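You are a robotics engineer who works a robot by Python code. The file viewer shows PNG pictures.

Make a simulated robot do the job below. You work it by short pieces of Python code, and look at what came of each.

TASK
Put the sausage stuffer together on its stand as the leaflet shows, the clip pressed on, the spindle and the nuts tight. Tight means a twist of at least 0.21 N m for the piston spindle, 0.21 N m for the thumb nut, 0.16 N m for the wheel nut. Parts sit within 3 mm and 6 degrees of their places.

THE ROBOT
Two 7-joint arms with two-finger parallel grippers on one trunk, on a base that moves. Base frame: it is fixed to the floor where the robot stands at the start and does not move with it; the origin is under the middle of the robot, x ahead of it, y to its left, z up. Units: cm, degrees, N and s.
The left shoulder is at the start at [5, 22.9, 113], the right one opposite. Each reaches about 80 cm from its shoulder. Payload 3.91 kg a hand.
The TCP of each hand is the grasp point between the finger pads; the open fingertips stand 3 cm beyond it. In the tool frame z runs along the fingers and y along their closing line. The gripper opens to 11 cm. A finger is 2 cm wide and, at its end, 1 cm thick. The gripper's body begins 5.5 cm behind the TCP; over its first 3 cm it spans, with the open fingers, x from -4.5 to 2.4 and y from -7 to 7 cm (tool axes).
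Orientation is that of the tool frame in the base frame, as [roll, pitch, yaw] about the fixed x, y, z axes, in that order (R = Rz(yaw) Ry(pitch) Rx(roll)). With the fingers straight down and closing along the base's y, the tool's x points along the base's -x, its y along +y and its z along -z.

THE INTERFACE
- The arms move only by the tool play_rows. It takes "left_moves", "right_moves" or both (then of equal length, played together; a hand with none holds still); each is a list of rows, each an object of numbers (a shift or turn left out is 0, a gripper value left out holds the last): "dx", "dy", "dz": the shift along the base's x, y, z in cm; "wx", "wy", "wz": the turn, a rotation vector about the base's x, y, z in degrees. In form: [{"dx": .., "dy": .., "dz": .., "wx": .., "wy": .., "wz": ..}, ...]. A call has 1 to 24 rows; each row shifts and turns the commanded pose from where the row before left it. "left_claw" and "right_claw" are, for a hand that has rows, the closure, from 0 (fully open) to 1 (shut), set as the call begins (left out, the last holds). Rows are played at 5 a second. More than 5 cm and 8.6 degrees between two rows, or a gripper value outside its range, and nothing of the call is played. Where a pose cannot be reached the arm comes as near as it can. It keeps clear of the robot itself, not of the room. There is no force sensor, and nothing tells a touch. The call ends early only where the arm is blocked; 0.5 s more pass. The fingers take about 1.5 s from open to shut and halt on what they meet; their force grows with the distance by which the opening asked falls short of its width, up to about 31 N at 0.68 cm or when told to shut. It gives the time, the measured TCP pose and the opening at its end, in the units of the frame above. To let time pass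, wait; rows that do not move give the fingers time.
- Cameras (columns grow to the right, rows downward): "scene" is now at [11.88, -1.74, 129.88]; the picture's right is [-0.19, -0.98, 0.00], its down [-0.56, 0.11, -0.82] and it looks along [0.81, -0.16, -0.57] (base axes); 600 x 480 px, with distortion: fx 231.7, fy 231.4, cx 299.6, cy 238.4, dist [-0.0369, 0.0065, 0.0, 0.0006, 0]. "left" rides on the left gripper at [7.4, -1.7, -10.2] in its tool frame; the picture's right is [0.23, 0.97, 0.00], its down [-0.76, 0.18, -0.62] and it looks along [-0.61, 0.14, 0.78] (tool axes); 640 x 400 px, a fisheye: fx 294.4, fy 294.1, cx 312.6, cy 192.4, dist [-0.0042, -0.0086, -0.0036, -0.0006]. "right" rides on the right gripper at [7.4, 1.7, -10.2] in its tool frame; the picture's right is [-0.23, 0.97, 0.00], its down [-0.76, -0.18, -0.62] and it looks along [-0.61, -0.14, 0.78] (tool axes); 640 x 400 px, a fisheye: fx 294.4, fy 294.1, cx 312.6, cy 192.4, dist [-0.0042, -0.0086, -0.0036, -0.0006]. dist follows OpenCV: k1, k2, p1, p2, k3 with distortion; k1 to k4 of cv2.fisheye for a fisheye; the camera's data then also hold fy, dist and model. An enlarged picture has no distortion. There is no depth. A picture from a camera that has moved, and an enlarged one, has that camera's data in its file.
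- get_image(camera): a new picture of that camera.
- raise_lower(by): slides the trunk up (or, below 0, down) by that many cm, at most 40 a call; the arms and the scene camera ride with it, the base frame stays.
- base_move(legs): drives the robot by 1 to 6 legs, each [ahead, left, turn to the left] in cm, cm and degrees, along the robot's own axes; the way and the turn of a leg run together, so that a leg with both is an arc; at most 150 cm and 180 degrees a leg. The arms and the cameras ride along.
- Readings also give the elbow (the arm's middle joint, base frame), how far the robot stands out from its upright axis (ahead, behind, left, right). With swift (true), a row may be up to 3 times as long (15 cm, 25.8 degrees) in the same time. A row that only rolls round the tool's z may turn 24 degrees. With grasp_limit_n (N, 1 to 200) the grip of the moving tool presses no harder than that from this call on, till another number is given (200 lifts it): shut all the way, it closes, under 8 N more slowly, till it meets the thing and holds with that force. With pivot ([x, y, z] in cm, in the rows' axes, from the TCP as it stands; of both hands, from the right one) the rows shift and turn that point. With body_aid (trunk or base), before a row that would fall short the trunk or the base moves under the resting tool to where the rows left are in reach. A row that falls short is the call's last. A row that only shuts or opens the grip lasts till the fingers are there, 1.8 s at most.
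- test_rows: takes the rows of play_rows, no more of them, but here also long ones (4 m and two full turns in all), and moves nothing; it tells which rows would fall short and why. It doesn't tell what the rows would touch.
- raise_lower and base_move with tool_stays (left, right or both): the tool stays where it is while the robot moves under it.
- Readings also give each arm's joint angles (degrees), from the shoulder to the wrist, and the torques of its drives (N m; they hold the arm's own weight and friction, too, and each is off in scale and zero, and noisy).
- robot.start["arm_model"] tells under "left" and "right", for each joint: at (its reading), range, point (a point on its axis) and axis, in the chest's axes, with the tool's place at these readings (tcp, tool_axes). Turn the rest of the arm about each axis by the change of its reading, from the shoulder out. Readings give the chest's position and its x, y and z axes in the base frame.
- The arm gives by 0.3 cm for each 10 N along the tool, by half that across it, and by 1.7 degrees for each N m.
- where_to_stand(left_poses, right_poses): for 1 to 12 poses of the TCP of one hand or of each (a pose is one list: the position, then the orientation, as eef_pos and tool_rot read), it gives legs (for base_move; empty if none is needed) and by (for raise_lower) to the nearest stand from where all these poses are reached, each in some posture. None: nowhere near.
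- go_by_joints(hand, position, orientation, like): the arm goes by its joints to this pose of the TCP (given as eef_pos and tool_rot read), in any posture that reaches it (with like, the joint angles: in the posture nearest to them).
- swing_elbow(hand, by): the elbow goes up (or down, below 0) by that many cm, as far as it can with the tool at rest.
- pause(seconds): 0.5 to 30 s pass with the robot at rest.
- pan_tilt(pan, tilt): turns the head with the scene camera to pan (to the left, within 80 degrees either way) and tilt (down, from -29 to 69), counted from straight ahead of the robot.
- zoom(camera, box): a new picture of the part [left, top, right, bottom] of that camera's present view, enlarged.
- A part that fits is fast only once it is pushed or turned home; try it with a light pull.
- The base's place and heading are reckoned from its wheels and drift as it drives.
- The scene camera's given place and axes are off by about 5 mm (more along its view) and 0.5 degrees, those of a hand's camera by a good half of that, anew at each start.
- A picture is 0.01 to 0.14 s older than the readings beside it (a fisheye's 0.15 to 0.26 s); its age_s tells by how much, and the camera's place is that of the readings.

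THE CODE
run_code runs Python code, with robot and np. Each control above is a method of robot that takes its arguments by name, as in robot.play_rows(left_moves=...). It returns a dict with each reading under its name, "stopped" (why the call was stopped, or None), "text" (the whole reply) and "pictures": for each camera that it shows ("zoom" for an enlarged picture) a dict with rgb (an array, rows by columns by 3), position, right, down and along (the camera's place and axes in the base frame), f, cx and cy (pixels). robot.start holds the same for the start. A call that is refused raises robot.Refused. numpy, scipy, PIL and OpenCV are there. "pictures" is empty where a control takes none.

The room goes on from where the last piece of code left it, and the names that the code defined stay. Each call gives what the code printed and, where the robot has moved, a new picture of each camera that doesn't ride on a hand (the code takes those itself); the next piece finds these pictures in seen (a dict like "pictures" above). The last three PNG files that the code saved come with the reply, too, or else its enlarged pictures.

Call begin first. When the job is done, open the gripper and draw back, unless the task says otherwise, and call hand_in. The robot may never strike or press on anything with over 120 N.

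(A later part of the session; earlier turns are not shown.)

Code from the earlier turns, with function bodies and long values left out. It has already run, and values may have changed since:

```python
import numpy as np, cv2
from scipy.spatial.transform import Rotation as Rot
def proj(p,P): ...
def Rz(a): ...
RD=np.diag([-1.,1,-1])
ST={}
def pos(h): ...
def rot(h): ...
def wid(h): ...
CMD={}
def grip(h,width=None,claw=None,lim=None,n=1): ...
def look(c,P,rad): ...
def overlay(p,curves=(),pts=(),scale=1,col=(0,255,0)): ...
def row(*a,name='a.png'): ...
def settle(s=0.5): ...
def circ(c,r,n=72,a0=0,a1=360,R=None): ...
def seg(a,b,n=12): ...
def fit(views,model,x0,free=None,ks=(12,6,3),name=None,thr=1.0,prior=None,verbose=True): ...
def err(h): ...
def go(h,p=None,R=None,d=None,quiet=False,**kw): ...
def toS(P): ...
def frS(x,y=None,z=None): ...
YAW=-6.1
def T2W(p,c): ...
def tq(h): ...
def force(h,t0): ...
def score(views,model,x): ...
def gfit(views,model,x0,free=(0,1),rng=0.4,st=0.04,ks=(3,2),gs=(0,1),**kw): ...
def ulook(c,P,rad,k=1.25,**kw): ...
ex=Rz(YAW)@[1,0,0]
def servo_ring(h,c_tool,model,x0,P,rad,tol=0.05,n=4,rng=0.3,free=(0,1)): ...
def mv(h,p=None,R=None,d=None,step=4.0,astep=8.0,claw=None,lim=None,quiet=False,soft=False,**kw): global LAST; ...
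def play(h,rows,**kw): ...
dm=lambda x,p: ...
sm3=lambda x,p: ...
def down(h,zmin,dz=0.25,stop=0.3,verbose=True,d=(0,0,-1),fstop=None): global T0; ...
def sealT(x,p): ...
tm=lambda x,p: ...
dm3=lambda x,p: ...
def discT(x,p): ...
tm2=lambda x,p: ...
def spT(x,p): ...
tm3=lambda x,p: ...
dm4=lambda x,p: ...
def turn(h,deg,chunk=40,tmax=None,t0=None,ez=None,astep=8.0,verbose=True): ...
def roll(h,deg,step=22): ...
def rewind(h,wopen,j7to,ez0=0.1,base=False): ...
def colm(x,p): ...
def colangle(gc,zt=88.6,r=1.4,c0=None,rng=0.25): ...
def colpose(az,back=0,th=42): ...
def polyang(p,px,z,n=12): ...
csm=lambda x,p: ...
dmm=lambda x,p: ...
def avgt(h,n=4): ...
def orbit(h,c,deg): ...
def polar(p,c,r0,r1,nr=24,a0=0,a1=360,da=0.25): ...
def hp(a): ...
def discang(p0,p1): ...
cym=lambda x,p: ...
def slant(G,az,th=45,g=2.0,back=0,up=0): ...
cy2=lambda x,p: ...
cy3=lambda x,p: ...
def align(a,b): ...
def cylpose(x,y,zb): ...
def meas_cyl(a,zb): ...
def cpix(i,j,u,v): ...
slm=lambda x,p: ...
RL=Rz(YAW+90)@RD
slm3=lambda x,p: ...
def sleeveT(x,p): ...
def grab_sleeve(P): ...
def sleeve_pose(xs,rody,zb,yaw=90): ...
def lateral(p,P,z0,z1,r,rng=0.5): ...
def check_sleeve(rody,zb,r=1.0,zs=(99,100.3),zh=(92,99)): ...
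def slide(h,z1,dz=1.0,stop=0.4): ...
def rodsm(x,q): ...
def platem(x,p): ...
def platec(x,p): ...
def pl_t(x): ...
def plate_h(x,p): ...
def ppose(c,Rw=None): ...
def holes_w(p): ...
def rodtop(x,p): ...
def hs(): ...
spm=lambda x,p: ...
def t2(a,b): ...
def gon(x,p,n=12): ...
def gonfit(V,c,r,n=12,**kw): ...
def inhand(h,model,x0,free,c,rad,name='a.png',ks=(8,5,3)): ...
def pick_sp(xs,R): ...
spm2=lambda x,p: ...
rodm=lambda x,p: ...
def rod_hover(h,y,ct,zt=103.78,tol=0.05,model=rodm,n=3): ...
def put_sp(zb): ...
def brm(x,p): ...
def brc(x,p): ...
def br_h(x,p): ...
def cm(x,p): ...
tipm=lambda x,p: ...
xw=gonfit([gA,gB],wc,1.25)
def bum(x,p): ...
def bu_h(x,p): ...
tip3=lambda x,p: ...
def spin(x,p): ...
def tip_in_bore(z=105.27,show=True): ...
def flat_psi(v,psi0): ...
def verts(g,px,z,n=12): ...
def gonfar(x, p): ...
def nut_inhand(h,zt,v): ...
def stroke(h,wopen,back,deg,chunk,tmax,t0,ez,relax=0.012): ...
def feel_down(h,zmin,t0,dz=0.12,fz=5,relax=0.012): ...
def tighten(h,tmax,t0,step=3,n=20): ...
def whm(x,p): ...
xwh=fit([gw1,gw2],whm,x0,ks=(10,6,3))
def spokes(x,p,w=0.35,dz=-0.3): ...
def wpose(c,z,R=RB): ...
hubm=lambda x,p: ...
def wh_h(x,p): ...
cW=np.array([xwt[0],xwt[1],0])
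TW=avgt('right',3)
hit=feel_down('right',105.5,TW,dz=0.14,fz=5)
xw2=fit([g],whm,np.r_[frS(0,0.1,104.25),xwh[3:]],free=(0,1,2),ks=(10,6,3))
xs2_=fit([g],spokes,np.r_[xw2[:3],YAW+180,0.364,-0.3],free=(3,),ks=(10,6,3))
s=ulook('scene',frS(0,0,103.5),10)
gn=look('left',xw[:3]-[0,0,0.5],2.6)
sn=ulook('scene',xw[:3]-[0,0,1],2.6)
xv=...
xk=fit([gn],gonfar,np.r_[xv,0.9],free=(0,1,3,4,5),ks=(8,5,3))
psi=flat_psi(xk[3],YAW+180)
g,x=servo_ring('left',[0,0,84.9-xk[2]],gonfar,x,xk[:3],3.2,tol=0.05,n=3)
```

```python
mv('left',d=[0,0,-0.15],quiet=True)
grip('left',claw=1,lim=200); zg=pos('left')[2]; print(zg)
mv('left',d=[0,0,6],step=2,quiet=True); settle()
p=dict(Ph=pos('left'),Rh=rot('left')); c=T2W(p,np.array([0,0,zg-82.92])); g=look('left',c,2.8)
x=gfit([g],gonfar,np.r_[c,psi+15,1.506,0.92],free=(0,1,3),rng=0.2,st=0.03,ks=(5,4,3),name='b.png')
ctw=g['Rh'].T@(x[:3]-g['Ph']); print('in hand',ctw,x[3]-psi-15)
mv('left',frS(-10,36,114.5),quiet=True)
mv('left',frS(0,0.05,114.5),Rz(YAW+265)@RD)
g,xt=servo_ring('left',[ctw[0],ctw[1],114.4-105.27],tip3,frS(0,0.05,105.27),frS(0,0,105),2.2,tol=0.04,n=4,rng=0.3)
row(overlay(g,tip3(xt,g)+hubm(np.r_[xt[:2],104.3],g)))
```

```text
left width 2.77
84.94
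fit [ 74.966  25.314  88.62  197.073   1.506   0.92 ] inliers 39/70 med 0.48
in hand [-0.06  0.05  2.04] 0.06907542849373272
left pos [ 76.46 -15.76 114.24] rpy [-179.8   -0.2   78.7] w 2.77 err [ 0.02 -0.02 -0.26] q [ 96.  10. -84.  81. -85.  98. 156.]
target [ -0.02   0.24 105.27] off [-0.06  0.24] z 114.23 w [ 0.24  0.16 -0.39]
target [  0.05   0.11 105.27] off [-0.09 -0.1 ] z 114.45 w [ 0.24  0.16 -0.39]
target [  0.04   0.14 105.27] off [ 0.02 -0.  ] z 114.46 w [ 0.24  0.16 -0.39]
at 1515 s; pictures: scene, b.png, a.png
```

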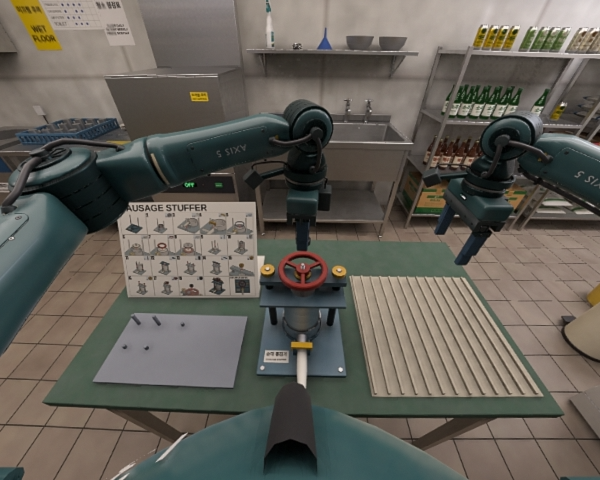

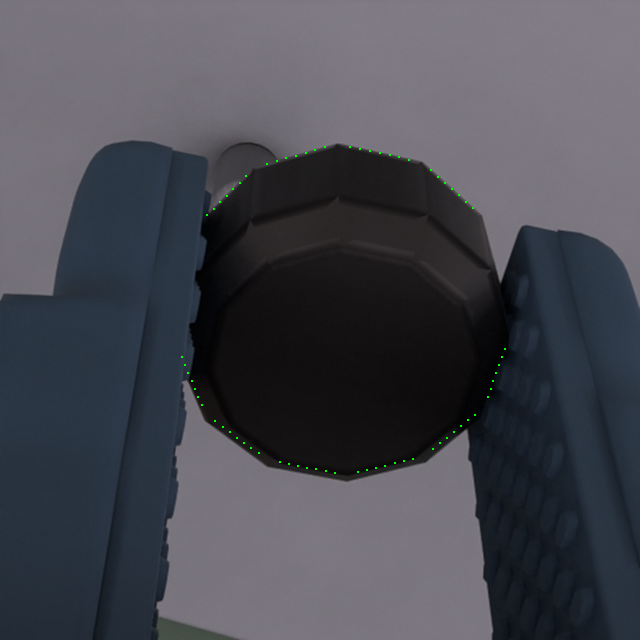

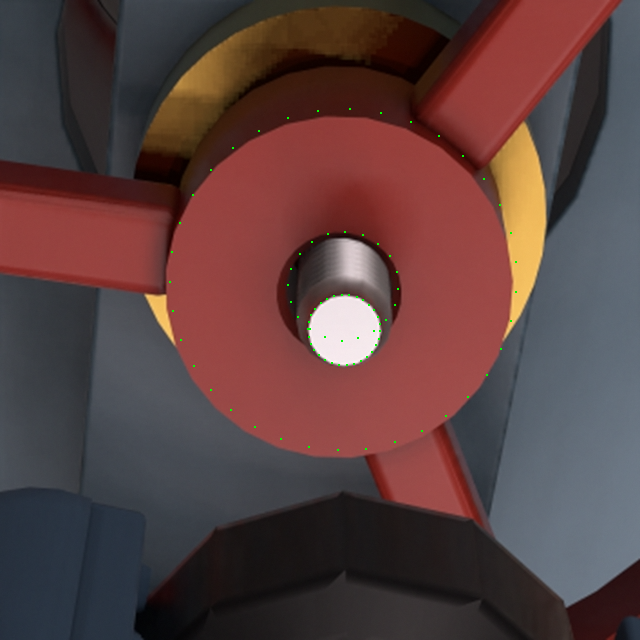

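```python
mv('left',d=[0,0,109.9-CMD['left'][0][2]],step=2,quiet=True); print(toS(pos('left')), toS(CMD['left'][0]))
TN=avgt('left',3)
print(feel_down('left',108.1,TN,fz=4), pos('left')[2]-4.01)
s=ulook('scene',frS(0,0,105),4); row(overlay(s))
```

```text
[  0.03   0.37 109.75] [ -0.14   0.15 109.9 ]
z 109.78 e [0.01 0.18 0.  ] w [ 0.24  0.16 -0.39] F [-0.7  0.5  0.3]
z 109.64 e [ 0.11  0.22 -0.02] w [ 0.24  0.16 -0.39] F [ 0.8 -1.3  0.8]
z 109.63 e [0.09 0.24 0.09] w [ 0.24  0.16 -0.39] F [ 0.3 -1.2  0.3]
z 109.44 e [0.12 0.04 0.02] w [ 0.24  0.16 -0.39] F [-0.4  0.7  0.8]
z 109.40 e [0.14 0.14 0.1 ] w [ 0.24  0.16 -0.39] F [ 1.  -1.3  1. ]
z 109.27 e [0.07 0.04 0.09] w [ 0.24  0.16 -0.39] F [ 0.8 -1.1  1.1]
z 109.00 e [ 0.03  0.07 -0.06] w [ 0.24  0.16 -0.39] F [-0.5 -0.2  1. ]
z 108.80 e [ 0.09  0.07 -0.14] w [ 0.24  0.16 -0.39] F [-0.1 -1.2 -1.2]
z 108.80 e [ 0.09  0.08 -0.02] w [ 0.24  0.16 -0.39] F [-1.2  0.3  0.4]
z 108.80 e [0.1  0.08 0.1 ] w [ 0.22  0.06 -0.39] F [-0.6  0.5  3.2]
z 108.80 e [0.11 0.07 0.22] w [ 0.22  0.06 -0.39] F [-0.3  0.8  5.6]
True 104.78999999999999
at 1522 s; pictures: scene, a.png
```

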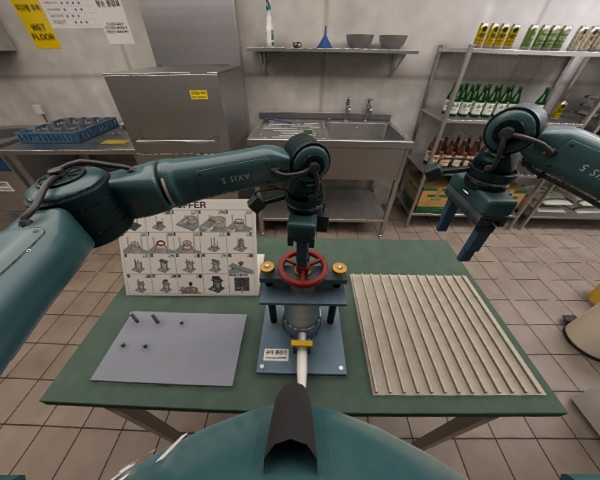

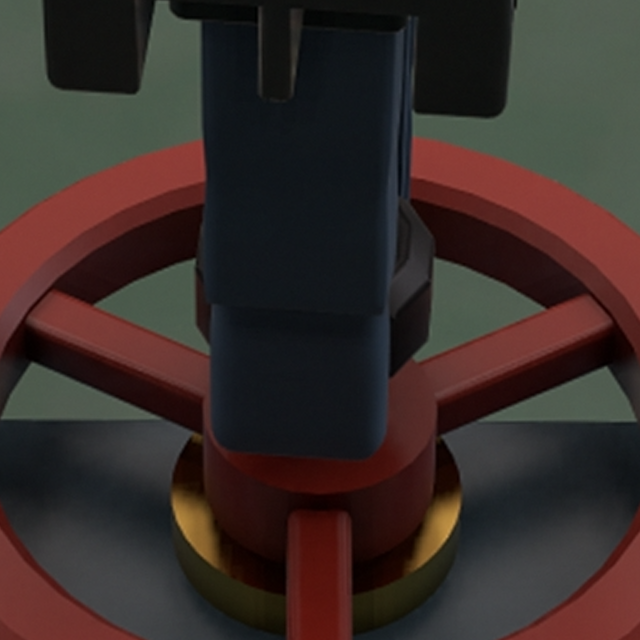

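```python
log=turn('left',-315,chunk=45,tmax=0.16,t0=TN,ez=0.18)
s1=ulook('scene',frS(0,0,104.5),7)
r=stroke('left',4.1,300,-300,50,0.16,TN,0.1)
s2=ulook('scene',frS(0,0,104.5),7); row(overlay(s1),overlay(s2))
```

```text
-45 j7  112 z 108.79 e [0.1  0.06 0.19] w [ 0.25 -0.19  0.41] F [ 1. -0.  5.] t7 -0.09
 -90 j7   67 z 108.77 e [0.1  0.06 0.16] w [-0.06 -0.29  0.31] F [1. 0. 5.] t7 -0.08
-135 j7   22 z 108.76 e [0.09 0.05 0.16] w [-0.05 -0.28  0.21] F [ 1. -1.  5.] t7 -0.09
-180 j7  -23 z 108.67 e [0.11 0.05 0.08] w [-0.33 -0.14  0.21] F [0. 0. 5.] t7 -0.07
-225 j7  -68 z 108.65 e [0.1  0.07 0.12] w [-0.39  0.22  0.51] F [1. 0. 5.] t7 -0.08
-270 j7 -113 z 108.64 e [0.1  0.07 0.15] w [-0.14  0.33  0.31] F [0. 1. 7.] t7 -0.08
-315 j7 -158 z 108.62 e [0.11 0.07 0.15] w [0.03 0.14 0.31] F [1. 0. 7.] t7 -0.08
w 2.79 z 108.59
 -50 j7   91 z 108.57 e [ 0.1  -0.14  0.01] w [ 0.27 -0.24  0.21] F [ 2. -0.  1.] t7 0.02
-100 j7   41 z 108.59 e [0.1  0.1  0.08] w [-0.22 -0.46 -0.29] F [-0. -2.  2.] t7 -0.07
-150 j7   -8 z 108.55 e [ 0.11 -0.03  0.05] w [-0.39 -0.23  0.01] F [ 1. -6.  1.] t7 -0.08
-200 j7  -58 z 108.55 e [0.08 0.11 0.08] w [-0.49  0.08 -0.09] F [ 1. -4.  1.] t7 -0.08
-250 j7 -108 z 108.54 e [0.09 0.18 0.08] w [-0.17  0.32  0.21] F [-1. -1. -2.] t7 -0.08
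-300 j7 -158 z 108.46 e [0.05 0.12 0.01] w [0.28 0.31 0.01] F [1. 2. 1.] t7 -0.08
at 1548 s; pictures: scene, a.png
```

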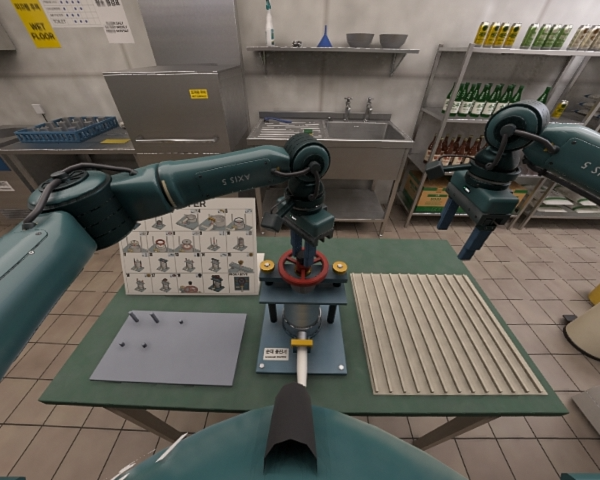

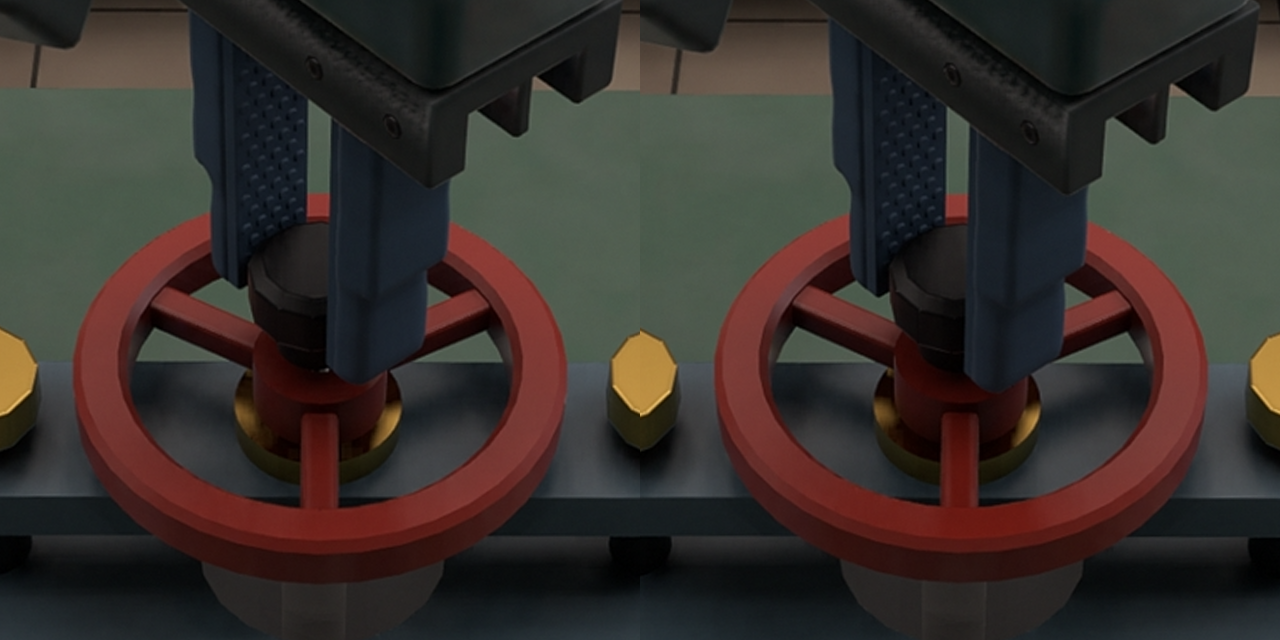

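```python
def wheel_ang(show=False):
    s=look('scene',frS(0,0,104),7)
    im=s['rgb'].astype(float)
    if 'WREF' not in globals():
        pass
    # rim centre from far/near outline, then spoke angle by redness on a ring
    red=(im[...,0]-0.5*(im[...,1]+im[...,2]))/(im.sum(2)+30)
    c=WC
    A=np.arange(-60,60,0.5); sc=[]
    import scipy.ndimage as ndi
    for a in A:
        P=np.array([c+Rz(YAW+180+a+120*k)@[r,t,-0.4] for k in range(3) for r in (3.0,3.4,3.8) for t in(-0.3,0,0.3)])
        uv=proj(s,P); sc.append(ndi.map_coordinates(red,[uv[:,1],uv[:,0]],order=1).mean())
    sc=np.array(sc); w=np.clip(sc-(sc.max()+np.median(sc))/2,0,None); a=(A*w).sum()/w.sum()
    if show: row(overlay(s,spokes(np.r_[c,YAW+180+a,0.364,-0.3],s)+[circ(c,5.28,40)]))
    return a
s=look('scene',frS(0,0,104),7)
xx=gfit([s],lambda x,p:[circ(x[:3],5.28,40,100,260),circ(x[:3],4.46,40,100,260),circ(x[:3],5.28,20,-70,-30),circ(x[:3],5.28,20,30,70)],frS(-0.5,0,104.35),free=(0,1),rng=0.7,st=0.05,ks=(4,3)); WC=xx; print(toS(WC))
a0=wheel_ang(True); print(a0)
```

```text
fit [ 75.706 -15.787 104.35 ] inliers 63/120 med 0.46
[ -0.73  -0.07 104.35]
-2.0225426273229408
at 1548 s; pictures: a.png
```

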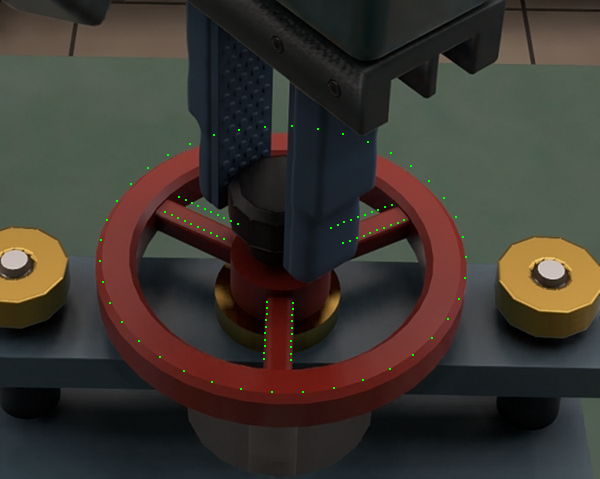

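```python
def regrip(back,z=None,wopen=4.1):
    play('left',[dict(dx=0)],left_claw=1-wopen/11)
    for i in range(3):
        if wid('left')>wopen-0.3: break
        play('left',[dict(dx=0)]*2)
    roll('left',back)
    if z is not None: mv('left',d=[0,0,z-pos('left')[2]],quiet=True)
    t0=avgt('left',2)
    play('left',[dict(dx=0)],left_claw=1,grasp_limit_n=200); print('regrip',wid('left'),pos('left'),ST['left_joint angles'][6]); return t0
def run_w(deg,step,tmax,t0,dz=0.15):
    for i in range(int(deg/step)):
        mv('left',d=[0,0,-dz*step/360],R=Rz(-step)@CMD['left'][1],quiet=True); t=tq('left')[6]; F=force('left',t0); a=wheel_ang()-a0
        print(-step*(i+1),'j7',ST['left_joint angles'][6],'z',pos('left')[2],'F',F[:3].round(0),'t7',t,'wheel %.1f'%a)
        if abs(t)>tmax or a<-4: return True
    return False
TN=regrip(300,108.45)
r=run_w(300,20,0.135,TN)
if not r:
    TN=regrip(300,108.35); r=run_w(300,10,0.135,TN)
wheel_ang(True)
```

```text
regrip 2.79 [ 76.45 -15.61 108.44] 142.1
-20 j7 121.9 z 108.44 F [-0.  1.  0.] t7 -0.09 wheel 0.4
-40 j7 101.8 z 108.44 F [ 0. -2. -5.] t7 -0.03 wheel 0.6
-60 j7 81.8 z 108.38 F [-1.  1. -6.] t7 -0.1 wheel 0.2
-80 j7 61.8 z 108.45 F [ 1. -1. -6.] t7 -0.04 wheel 0.2
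-100 j7 41.8 z 108.45 F [ 1. -3. -6.] t7 -0.1 wheel -2.9
-120 j7 21.9 z 108.45 F [-1. -0. -6.] t7 -0.1 wheel -3.9
-140 j7 1.5 z 108.45 F [-1.  0. -8.] t7 -0.07 wheel -4.6
at 1562 s; pictures: scene, a.png
```

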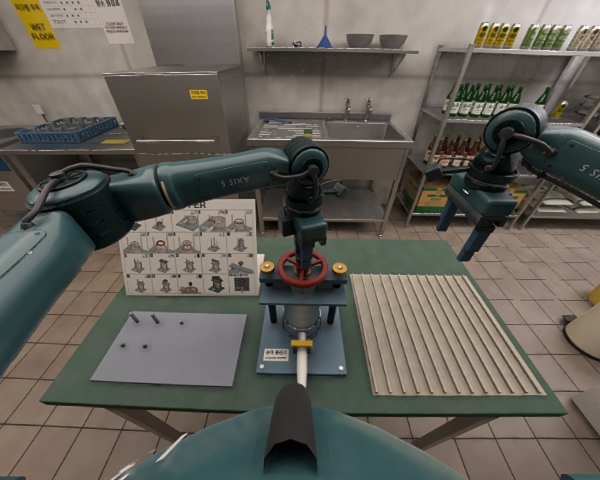

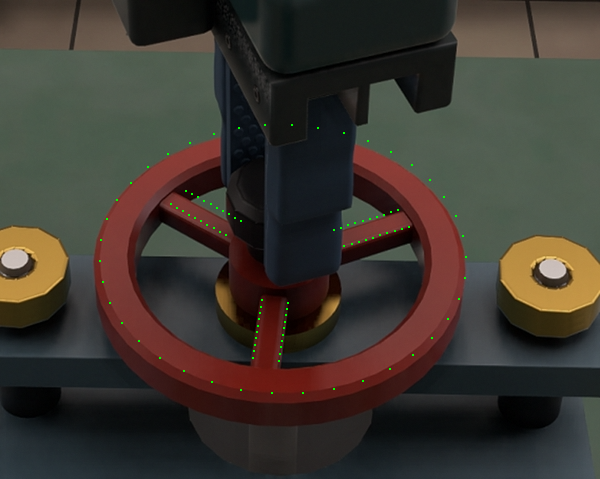

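```python
for i in range(4):
    mv('left',d=[0,0,-0.1],quiet=True); print(pos('left')[2],err('left')[0],force('left',TN)[:3].round(1))
    if force('left',TN)[2]>3: break
def run_w(deg,step,tmax,t0,dz=0.15,amin=-8):
    for i in range(int(deg/step)):
        mv('left',d=[0,0,-dz*step/360],R=Rz(-step)@CMD['left'][1],quiet=True); t=tq('left')[6]; F=force('left',t0); a=wheel_ang()-a0
        print(-step*(i+1),'j7',ST['left_joint angles'][6],'z',pos('left')[2],'F',F[:3].round(0),'t7',t,'wheel %.1f'%a)
        if abs(t)>tmax or a<amin: return True
    return False
r=run_w(150,10,0.135,TN)
wheel_ang(True)
```

```text
108.45 [0.09 0.08 0.14] [-0.1 -2.7 -6. ]
108.44 [0.09 0.08 0.23] [-0.7 -2.2 -3.1]
108.34 [ 0.09 -0.02  0.23] [ 0.  -0.7  1.4]
108.34 [ 0.08 -0.01  0.33] [ 0.5 -2.4  5.2]
-10 j7 -8.1 z 108.34 F [-0. -2.  4.] t7 -0.11 wheel -4.4
-20 j7 -18.0 z 108.33 F [ 1. -2.  4.] t7 -0.08 wheel -4.5
-30 j7 -28.1 z 108.33 F [ 1. -3.  4.] t7 -0.11 wheel -4.8
-40 j7 -38.2 z 108.32 F [-1.  0.  2.] t7 -0.07 wheel -4.4
-50 j7 -48.4 z 108.32 F [-0. -0.  3.] t7 -0.1 wheel -4.0
-60 j7 -58.5 z 108.32 F [-0. -2.  5.] t7 -0.09 wheel -3.8
-70 j7 -68.4 z 108.32 F [-1. -1.  3.] t7 -0.08 wheel -4.2
-80 j7 -78.3 z 108.31 F [ 0. -0.  3.] t7 -0.11 wheel -4.1
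-90 j7 -88.6 z 108.25 F [ 1. -1.  5.] t7 -0.08 wheel -4.1
-100 j7 -98.4 z 108.24 F [-0. -1.  3.] t7 -0.09 wheel -3.9
-110 j7 -108.4 z 108.24 F [ 0. -1.  3.] t7 -0.09 wheel -4.0
-120 j7 -118.6 z 108.35 F [-2. -1.  3.] t7 -0.07 wheel -4.2
-130 j7 -128.6 z 108.35 F [-1.  0.  3.] t7 -0.09 wheel -3.9
-140 j7 -138.2 z 108.34 F [ 1. -1.  3.] t7 -0.09 wheel -3.6
-150 j7 -148.5 z 108.34 F [-2.  1.  3.] t7 -0.09 wheel -4.0
at 1575 s; pictures: scene, a.png
```

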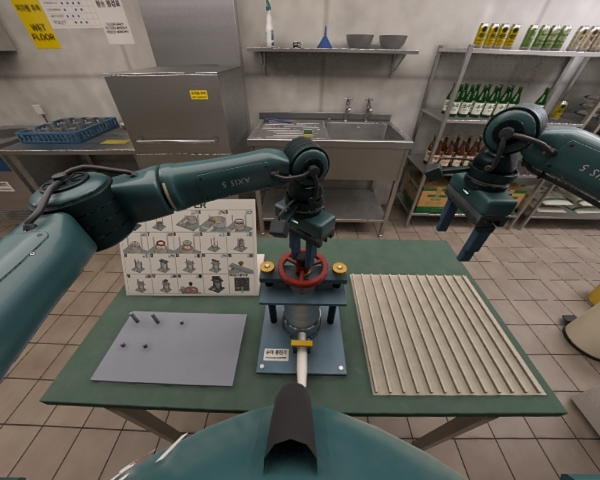

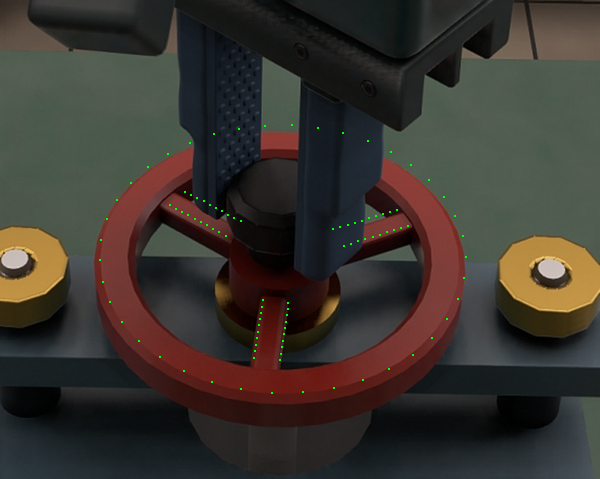

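```python
def press(t0,f):
    for i in range(12):
        F=force('left',t0)
        if F[2]>f: break
        mv('left',d=[0,0,-0.1],quiet=True)
    print('press',force('left',t0)[:3].round(1),err('left')[0],pos('left')[2])
mv('left',d=[0,0,0.2],quiet=True)
TN=regrip(300,108.3); press(TN,4)
r=run_w(300,12,0.135,TN)
wheel_ang(True)
```

```text
regrip 2.76 [ 76.4  -15.65 108.24] 151.7
press [0.1 0.1 5.5] [0.06 0.09 0.46] 108.24
-12 j7 139.7 z 108.24 F [-1. -0.  4.] t7 -0.08 wheel -4.6
-24 j7 127.6 z 108.23 F [-0. -0.  6.] t7 -0.08 wheel -3.8
-36 j7 115.9 z 108.23 F [ 0. -1.  6.] t7 -0.11 wheel -4.0
-48 j7 103.8 z 108.23 F [ 0. -1.  5.] t7 -0.09 wheel -4.3
-60 j7 92.2 z 108.22 F [ 0. -0.  4.] t7 -0.11 wheel -4.3
-72 j7 79.9 z 108.22 F [ 0. -0.  4.] t7 -0.1 wheel -4.3
-84 j7 68.4 z 108.21 F [ 1. -0.  4.] t7 -0.1 wheel -4.1
-96 j7 56.0 z 108.21 F [0. 0. 5.] t7 -0.07 wheel -4.1
-108 j7 43.9 z 108.21 F [ 1. -3.  4.] t7 -0.1 wheel -3.7
-120 j7 32.0 z 108.2 F [ 1. -3.  4.] t7 -0.09 wheel -4.0
-132 j7 19.9 z 108.1 F [ 0. -1.  4.] t7 -0.09 wheel -4.6
-144 j7 8.0 z 108.09 F [-0. -0.  3.] t7 -0.1 wheel -4.9
-156 j7 -4.3 z 108.09 F [ 0. -1.  5.] t7 -0.07 wheel -4.8
-168 j7 -16.4 z 108.09 F [-2.  1.  3.] t7 -0.1 wheel -4.9
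-180 j7 -28.3 z 108.08 F [ 1. -3.  4.] t7 -0.09 wheel -5.0
-192 j7 -40.3 z 108.08 F [-0.  0.  4.] t7 -0.09 wheel -4.6
-204 j7 -52.4 z 108.07 F [-0.  0.  5.] t7 -0.09 wheel -4.0
-216 j7 -64.6 z 108.07 F [-1.  0.  5.] t7 -0.09 wheel -4.0
-228 j7 -76.7 z 108.06 F [-2.  1.  5.] t7 -0.08 wheel -4.5
-240 j7 -88.5 z 108.06 F [-0.  0.  5.] t7 -0.1 wheel -4.3
-252 j7 -100.5 z 108.09 F [-1. -2.  4.] t7 -0.08 wheel -4.2
-264 j7 -112.8 z 108.08 F [-2.  0.  4.] t7 -0.08 wheel -4.4
-276 j7 -124.6 z 108.08 F [-2.  1.  3.] t7 -0.09 wheel -4.5
-288 j7 -136.5 z 108.08 F [-2.  1.  2.] t7 -0.09 wheel -4.0
-300 j7 -148.7 z 108.08 F [-2.  0.  3.] t7 -0.09 wheel -3.9
at 1604 s; pictures: scene, a.png
```

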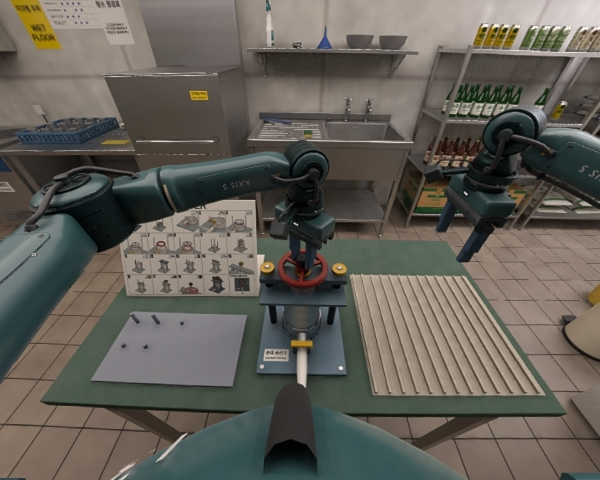

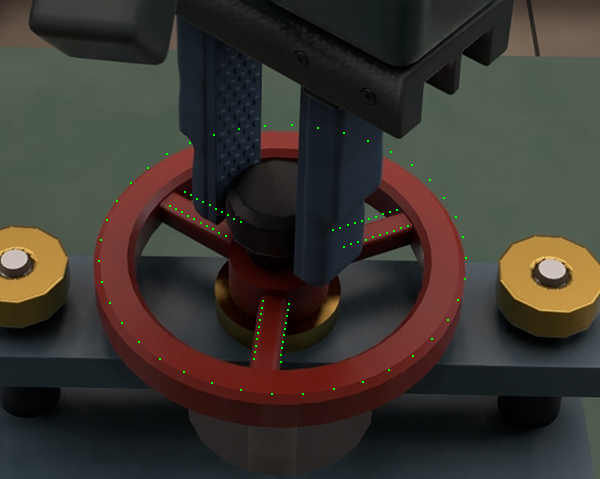

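```python
mv('left',d=[0,0,0.25],quiet=True)
TN=regrip(300,108.2); press(TN,4)
r=run_w(300,12,0.135,TN)
s=ulook('scene',frS(0,0,104.6),3); row(overlay(s))
```

```text
regrip 2.76 [ 76.44 -15.44 108.29] 151.4
press [-0.8  3.3  5.5] [0.1  0.29 0.55] 108.29
-12 j7 139.8 z 108.28 F [ 1. -0.  4.] t7 -0.09 wheel -4.8
-24 j7 127.6 z 108.28 F [-0.  1.  4.] t7 -0.07 wheel -4.0
-36 j7 115.7 z 108.27 F [ 1. -0.  4.] t7 -0.08 wheel -4.9
-48 j7 103.8 z 108.21 F [ 3. -1.  5.] t7 -0.09 wheel -4.8
-60 j7 91.9 z 108.21 F [ 3. -0.  5.] t7 -0.07 wheel -4.4
-72 j7 79.8 z 108.21 F [ 2. -1.  4.] t7 -0.1 wheel -4.3
-84 j7 67.8 z 108.19 F [ 1. -2.  5.] t7 -0.1 wheel -4.3
-96 j7 56.0 z 108.19 F [ 3. -3.  4.] t7 -0.07 wheel -4.3
-108 j7 44.1 z 108.19 F [ 2. -1.  5.] t7 -0.1 wheel -4.2
-120 j7 32.4 z 108.19 F [ 0. -1.  5.] t7 -0.1 wheel -4.6
-132 j7 19.8 z 108.18 F [ 1. -2.  5.] t7 -0.07 wheel -5.2
-144 j7 8.3 z 108.11 F [ 2. -4.  4.] t7 -0.11 wheel -5.5
-156 j7 -4.1 z 108.1 F [ 1. -3.  3.] t7 -0.08 wheel -5.4
-168 j7 -16.1 z 108.09 F [-1. -3.  2.] t7 -0.09 wheel -5.4
-180 j7 -28.0 z 108.09 F [-1. -3.  2.] t7 -0.08 wheel -5.8
-192 j7 -40.5 z 108.08 F [-2. -1.  2.] t7 -0.01 wheel -5.3
-204 j7 -52.6 z 108.08 F [-3. -1.  2.] t7 -0.09 wheel -4.5
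-216 j7 -64.2 z 108.08 F [-2. -1.  4.] t7 -0.12 wheel -4.5
-228 j7 -76.1 z 108.07 F [-1.  0.  4.] t7 -0.25 wheel -5.4
at 1625 s; pictures: scene, a.png
```

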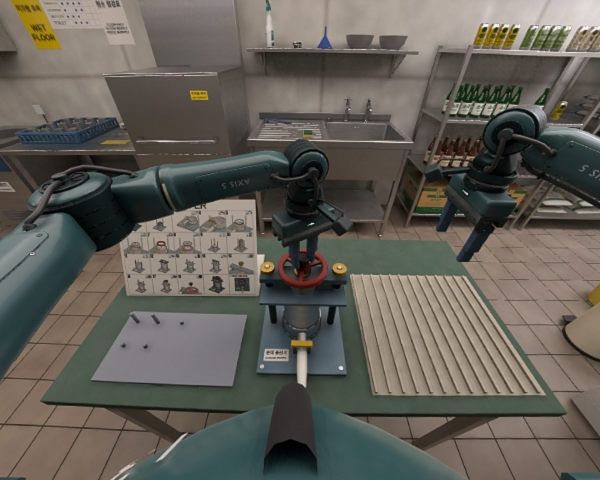

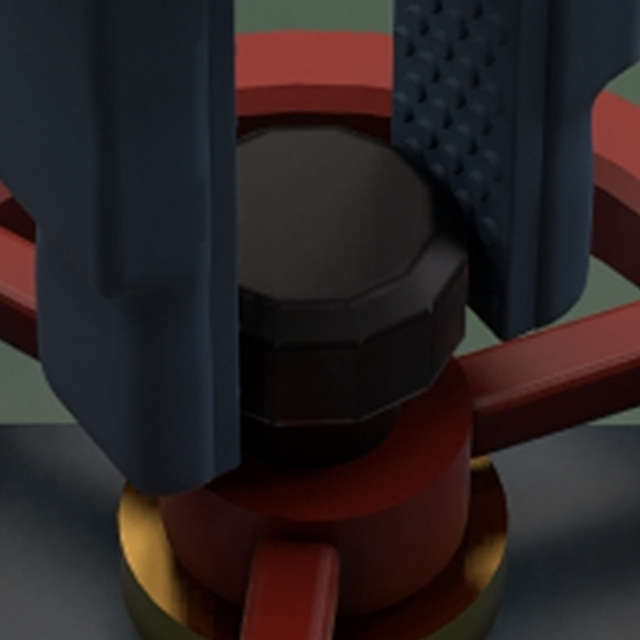

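```python
for i in range(7):
    mv('left',R=Rz(5)@CMD['left'][1],quiet=True); print(5*(i+1),'t7',tq('left')[6],'F',force('left',TN)[:3].round(0),'wheel %.1f'%(wheel_ang()-a0))
psiN=np.degrees(Rot.from_matrix(rot('left')@RD.T).as_rotvec()[2]); print(psiN)
mv('left',d=[0,0,0.3],quiet=True); play('left',[dict(dx=0)],left_claw=1-4.3/11); print(wid('left'))
mv('left',d=[0,0,6],step=2,quiet=True)
mv('left',frS(0,-2,114.5),RL,quiet=True); settle()
def wheel_meas(h,name='a.png'):
    g=look(h,frS(0,0,104.3),6.5)
    m=lambda x,p:[circ(x[:3],4.461,70),circ(x[:3],5.282,70)]
    c=gfit([g],m,frS(0,0.1,104.38),free=(0,1),rng=0.4,st=0.05,ks=(5,3),verbose=False)
    sp=lambda x,p:[seg(x[:3]+Rz(x[3]+120*k)@[2.6,s*0.364,-0.35],x[:3]+Rz(x[3]+120*k)@[4.0,s*0.364,-0.35],10) for k in range(3) for s in (1,-1)]
    a=max((score([g],sp,np.r_[c,YAW+180+a]),a) for a in np.arange(-15,15,0.25))[1]
    row(overlay(g,m(c,g)+sp(np.r_[c,YAW+180+a],g)),name=name); print('wheel centre',toS(c),'angle',a); return c,a
cw,aw=wheel_meas('left')
```

```text
5 t7 0.15 F [-3. -1.  2.] wheel -4.3
10 t7 0.11 F [-3. -2.  2.] wheel -4.1
15 t7 0.04 F [-3. -1.  2.] wheel -4.0
20 t7 0.02 F [-2. -2.  2.] wheel -3.8
25 t7 0.02 F [ 1. -3.  2.] wheel -4.1
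30 t7 0.03 F [-0. -1.  2.] wheel -4.5
35 t7 0.04 F [ 1. -3.  3.] wheel -4.7
60.70076469132114
4.26
wheel centre [  0.07  -0.02 104.38] angle -5.5
at 1632 s; pictures: scene, a.png
```

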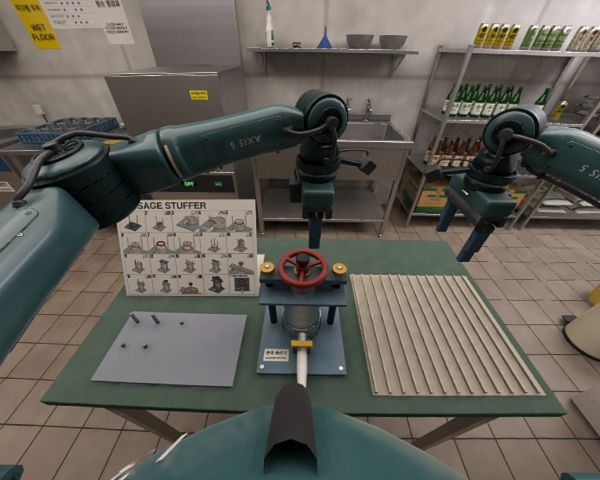

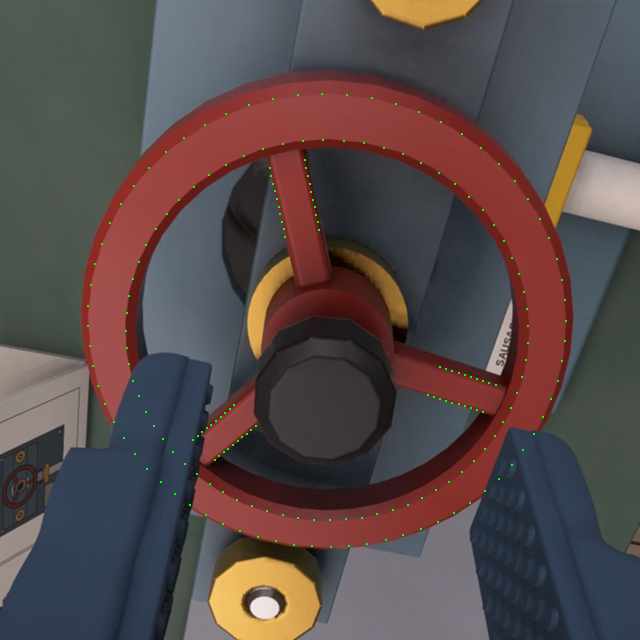

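```python
grip('left',2.6)
G=cw+ex*4.87
go('left',np.r_[G[:2],111],RL,step=2.5)
go('left',np.r_[G[:2],108.2],RL,step=1.5)
Tq=avgt('left',2)
hit=down('left',106.55,dz=0.35,stop=0.3,fstop=3); print(hit)
g=look('left',np.r_[G[:2],104.3],4); row(overlay(g))
```

```text
left width 2.54
left [ 81.32 -16.19 110.98] err [-0.03  0.15 -0.02] [0.31 0.07 0.01] w 2.54 q [ 94.   6. -86.  68. -88.  96. -29.]
left [ 81.12 -16.37 108.24] err [-0.23 -0.03  0.04] [-0.21 -0.08  0.01] w 2.54 q [ 92.   6. -88.  69. -89.  93. -28.]
z 107.82 e [-0.09  0.1  -0.03] w [-0.21 -0.08  0.01] F [-0. -0. -0.]
z 107.52 e [-0.16  0.11  0.02] w [-0.21 -0.08  0.01] F [-0.1  0.1  0.1]
z 107.14 e [-0.1   0.18 -0.01] w [-0.22 -0.18  0.01] F [0.2 0.  0.2]
z 106.84 e [-0.19  0.12  0.04] w [-0.21 -0.08  0.01] F [-0.8  1.6  0.4]
z 106.62 e [-0.18  0.07  0.07] w [-0.21 -0.08  0.01] F [-1.5  1.4  0.6]
False
at 1640 s; pictures: scene, a.png
```

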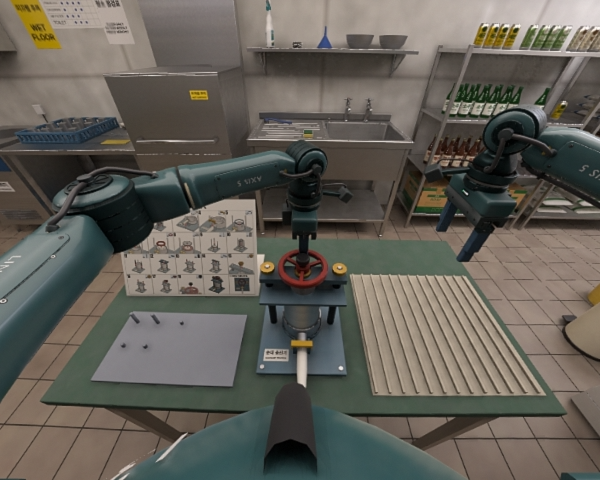

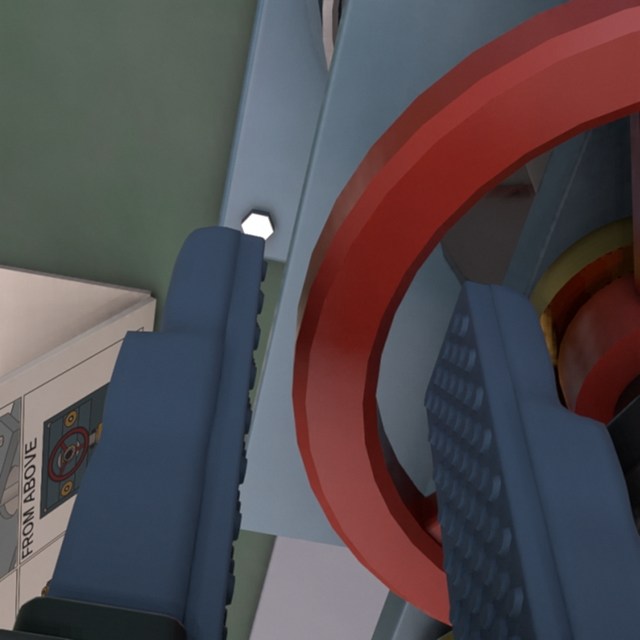

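```python
mv('left',d=ex*0.1,quiet=True); Tq=avgt('left',2)
grip('left',claw=1,lim=8); print(force('left',Tq)[:3].round(1))
for i in range(4):
    p0,R0=CMD['left']; c=np.r_[cw[:2],p0[2]]+(p0-pos('left'))*[1,1,0]
    mv('left',c+Rz(1.75)@(p0-c),Rz(1.75)@R0,quiet=True); print(force('left',Tq)[:3].round(1),'wheel %.1f'%(wheel_ang()-a0))
grip('left',2.6,lim=200)
mv('left',d=[0,0,5],step=1.5,quiet=True)
mv('left',frS(0,-2,114.5),RL,quiet=True); grip('left',4.3); settle()
cw,aw=wheel_meas('left')
```

```text
left width 1.27
[-0.1 -0.2  0.1]
[ 0.7 -0.3  0.1] wheel -2.5
[ 0.8 -0.6  1.7] wheel -1.4
[ 1.2 -0.6  0.4] wheel -0.1
[ 0.3 -0.2 -0.4] wheel 1.4
left width 2.54
left width 4.25
wheel centre [  0.16   0.03 104.38] angle 0.25
at 1649 s; pictures: scene, a.png
```

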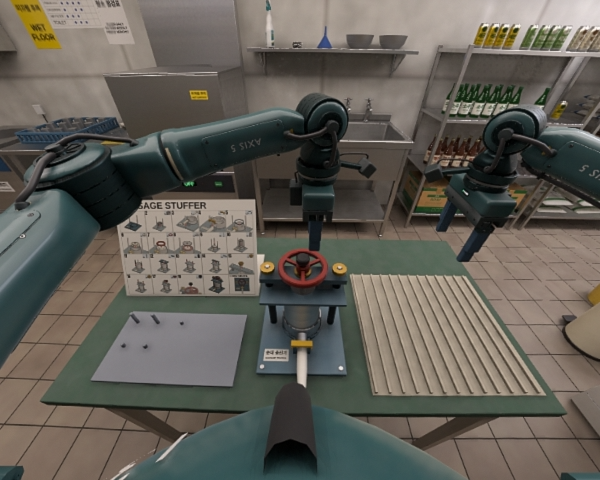

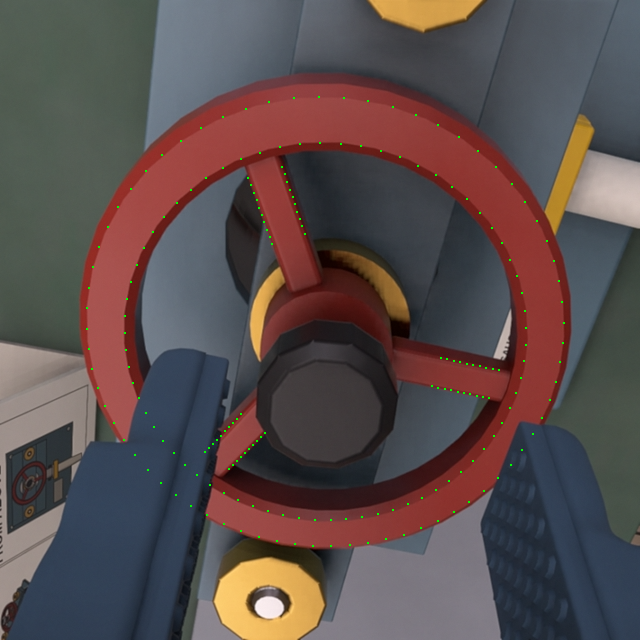

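```python
mv('left',frS(0.05,0.05,110.6),Rz(60.7+60)@RD,step=2,quiet=True); settle()
g=look('left',frS(0,0,106),2.8)
s_=max((score([g],gonfar,np.r_[frS(dx,dy,106.3),a,1.506,0.92]),a,dx,dy) for a in np.arange(0,30,2) for dx in np.arange(-0.24,0.25,0.04) for dy in np.arange(-0.24,0.25,0.04)); print(s_)
xn=fit([g],gonfar,np.r_[frS(s_[2],s_[3],106.3),s_[1],1.506,0.92],free=(0,1,3),ks=(6,4,3),name='b.png')
psi=flat_psi(xn[3],120.7); print(psi)
mv('left',CMD['left'][0]+(np.r_[xn[:2],108.25]-pos('left')),Rz(psi)@RD,step=1,quiet=True)
g,x=servo_ring('left',[0,0,108.25-106.3],gonfar,xn,xn[:3],3.0,tol=0.06,n=3)
TN=avgt('left',2)
grip('left',claw=1,lim=200); press(TN,6)
c=0
for i in range(26):
    mv('left',R=Rz(-2.5)@CMD['left'][1],quiet=True); t=tq('left')[6]; a=wheel_ang()-a0
    print(-2.5*(i+1),'z',pos('left')[2],'w',err('left')[1],'F',force('left',TN)[:3].round(0),'t7',t,'wheel %.1f'%a,wid('left'))
    c=c+1 if t<-0.31 else 0
    if c>=2 or a<-3.5: break
s=ulook('scene',frS(0,0,104.6),7); g=look('left',frS(0,0,106),2.8); row(overlay(s),overlay(g))
```

```text
(np.float64(150.59821335007692), np.int64(16), np.float64(5.551115123125783e-17), np.float64(0.20000000000000007))
fit [ 76.448 -15.581 106.3    15.781   1.506   0.92 ] inliers 23/70 med 0.27
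120.78148876818607
target [ -0.05   0.14 106.3 ] off [0.05 0.05] z 108.15 w [-0.29  0.29  0.02]
left width 2.78
press [2.7 0.5 6.1] [-0.06  0.07  0.28] 108.15
-2.5 z 108.15 w [-0.23  0.22  0.02] F [3. 1. 6.] t7 -0.1 wheel 0.9 2.77
-5.0 z 108.15 w [-0.13  0.27  0.22] F [ 3. -0.  7.] t7 -0.1 wheel 0.8 2.77
-7.5 z 108.14 w [-0.21  0.24  0.12] F [2. 1. 6.] t7 -0.08 wheel 0.9 2.77
-10.0 z 108.22 w [-0.33  0.3   0.12] F [0. 1. 6.] t7 -0.09 wheel 0.7 2.77
-12.5 z 108.23 w [-0.19  0.25  0.32] F [2. 3. 6.] t7 -0.1 wheel 0.9 2.77
-15.0 z 108.2 w [-0.37  0.21  0.52] F [2. 1. 6.] t7 -0.09 wheel 0.8 2.77
-17.5 z 108.19 w [-0.26  0.25  0.42] F [2. 0. 6.] t7 -0.07 wheel 0.8 2.77
-20.0 z 108.19 w [-0.25  0.26  0.52] F [2. 1. 6.] t7 -0.1 wheel 0.8 2.77
-22.5 z 108.2 w [-0.13  0.18  0.32] F [1. 1. 6.] t7 -0.14 wheel 0.9 2.77
-25.0 z 108.19 w [-0.12  0.19  0.52] F [3. 0. 6.] t7 -0.14 wheel 0.6 2.77
-27.5 z 108.2 w [-0.2  -0.01  0.72] F [ 3. -0.  6.] t7 -0.17 wheel 0.4 2.77
-30.0 z 108.13 w [-0.1  -0.    0.82] F [ 4. -0.  6.] t7 -0.22 wheel 0.3 2.77
-32.5 z 108.14 w [-0.2  -0.1   0.72] F [ 3. -0.  6.] t7 -0.21 wheel 0.3 2.77
-35.0 z 108.21 w [0.01 0.1  0.92] F [ 3. -0.  6.] t7 -0.26 wheel -0.0 2.77
-37.5 z 108.21 w [-0.2   0.02  0.72] F [ 3. -0.  6.] t7 -0.27 wheel -0.1 2.77
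-40.0 z 108.21 w [-0.21 -0.07  0.72] F [ 4. -1.  6.] t7 -0.32 wheel -0.0 2.77
-42.5 z 108.13 w [-0.14 -0.18  1.12] F [ 3. -1.  6.] t7 -0.32 wheel -0.4 2.77
at 1663 s; pictures: scene, b.png, a.png
```

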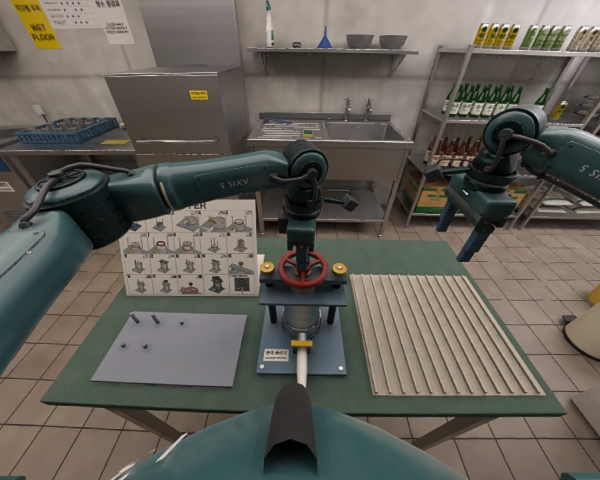

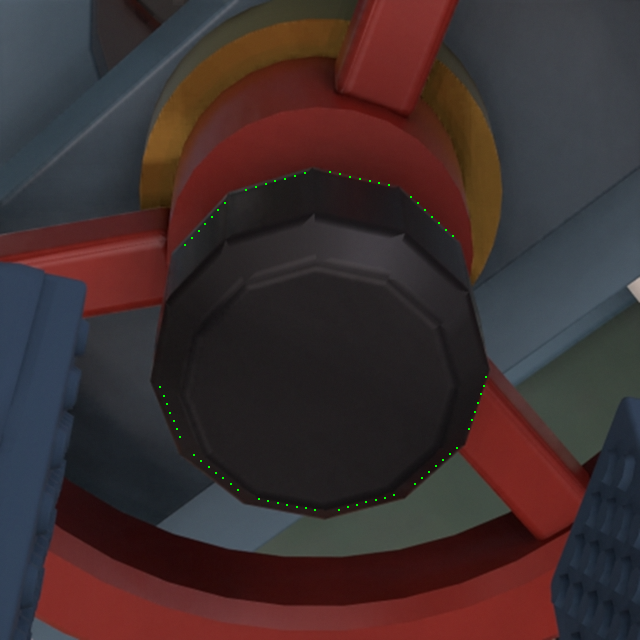

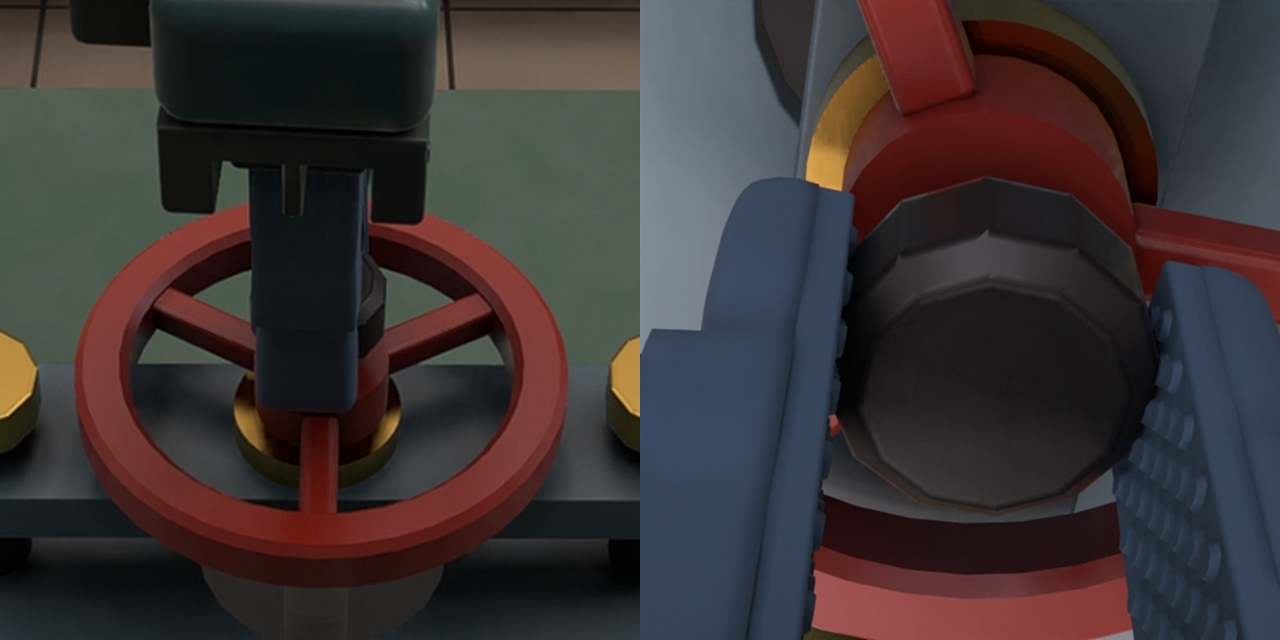

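```python
mv('left',d=[0,0,0.2],quiet=True); play('left',[dict(dx=0)],left_claw=1-4.6/11); print(wid('left'))
mv('left',d=[0,0,6.5],step=2,quiet=True)
mv('left',frS(0,-2,114.5),RL,quiet=True); settle()
cw,aw=wheel_meas('left',name='b.png')
mv('left',frS(-12,30,114),quiet=True)
s1=ulook('scene',frS(-2,0,94),17); s2=ulook('scene',frS(-8,0,84),9)
row(overlay(s1),overlay(s2))
```

```text
4.58
wheel centre [ -0.01  -0.02 104.38] angle -1.75
at 1669 s; pictures: scene, b.png, a.png
```

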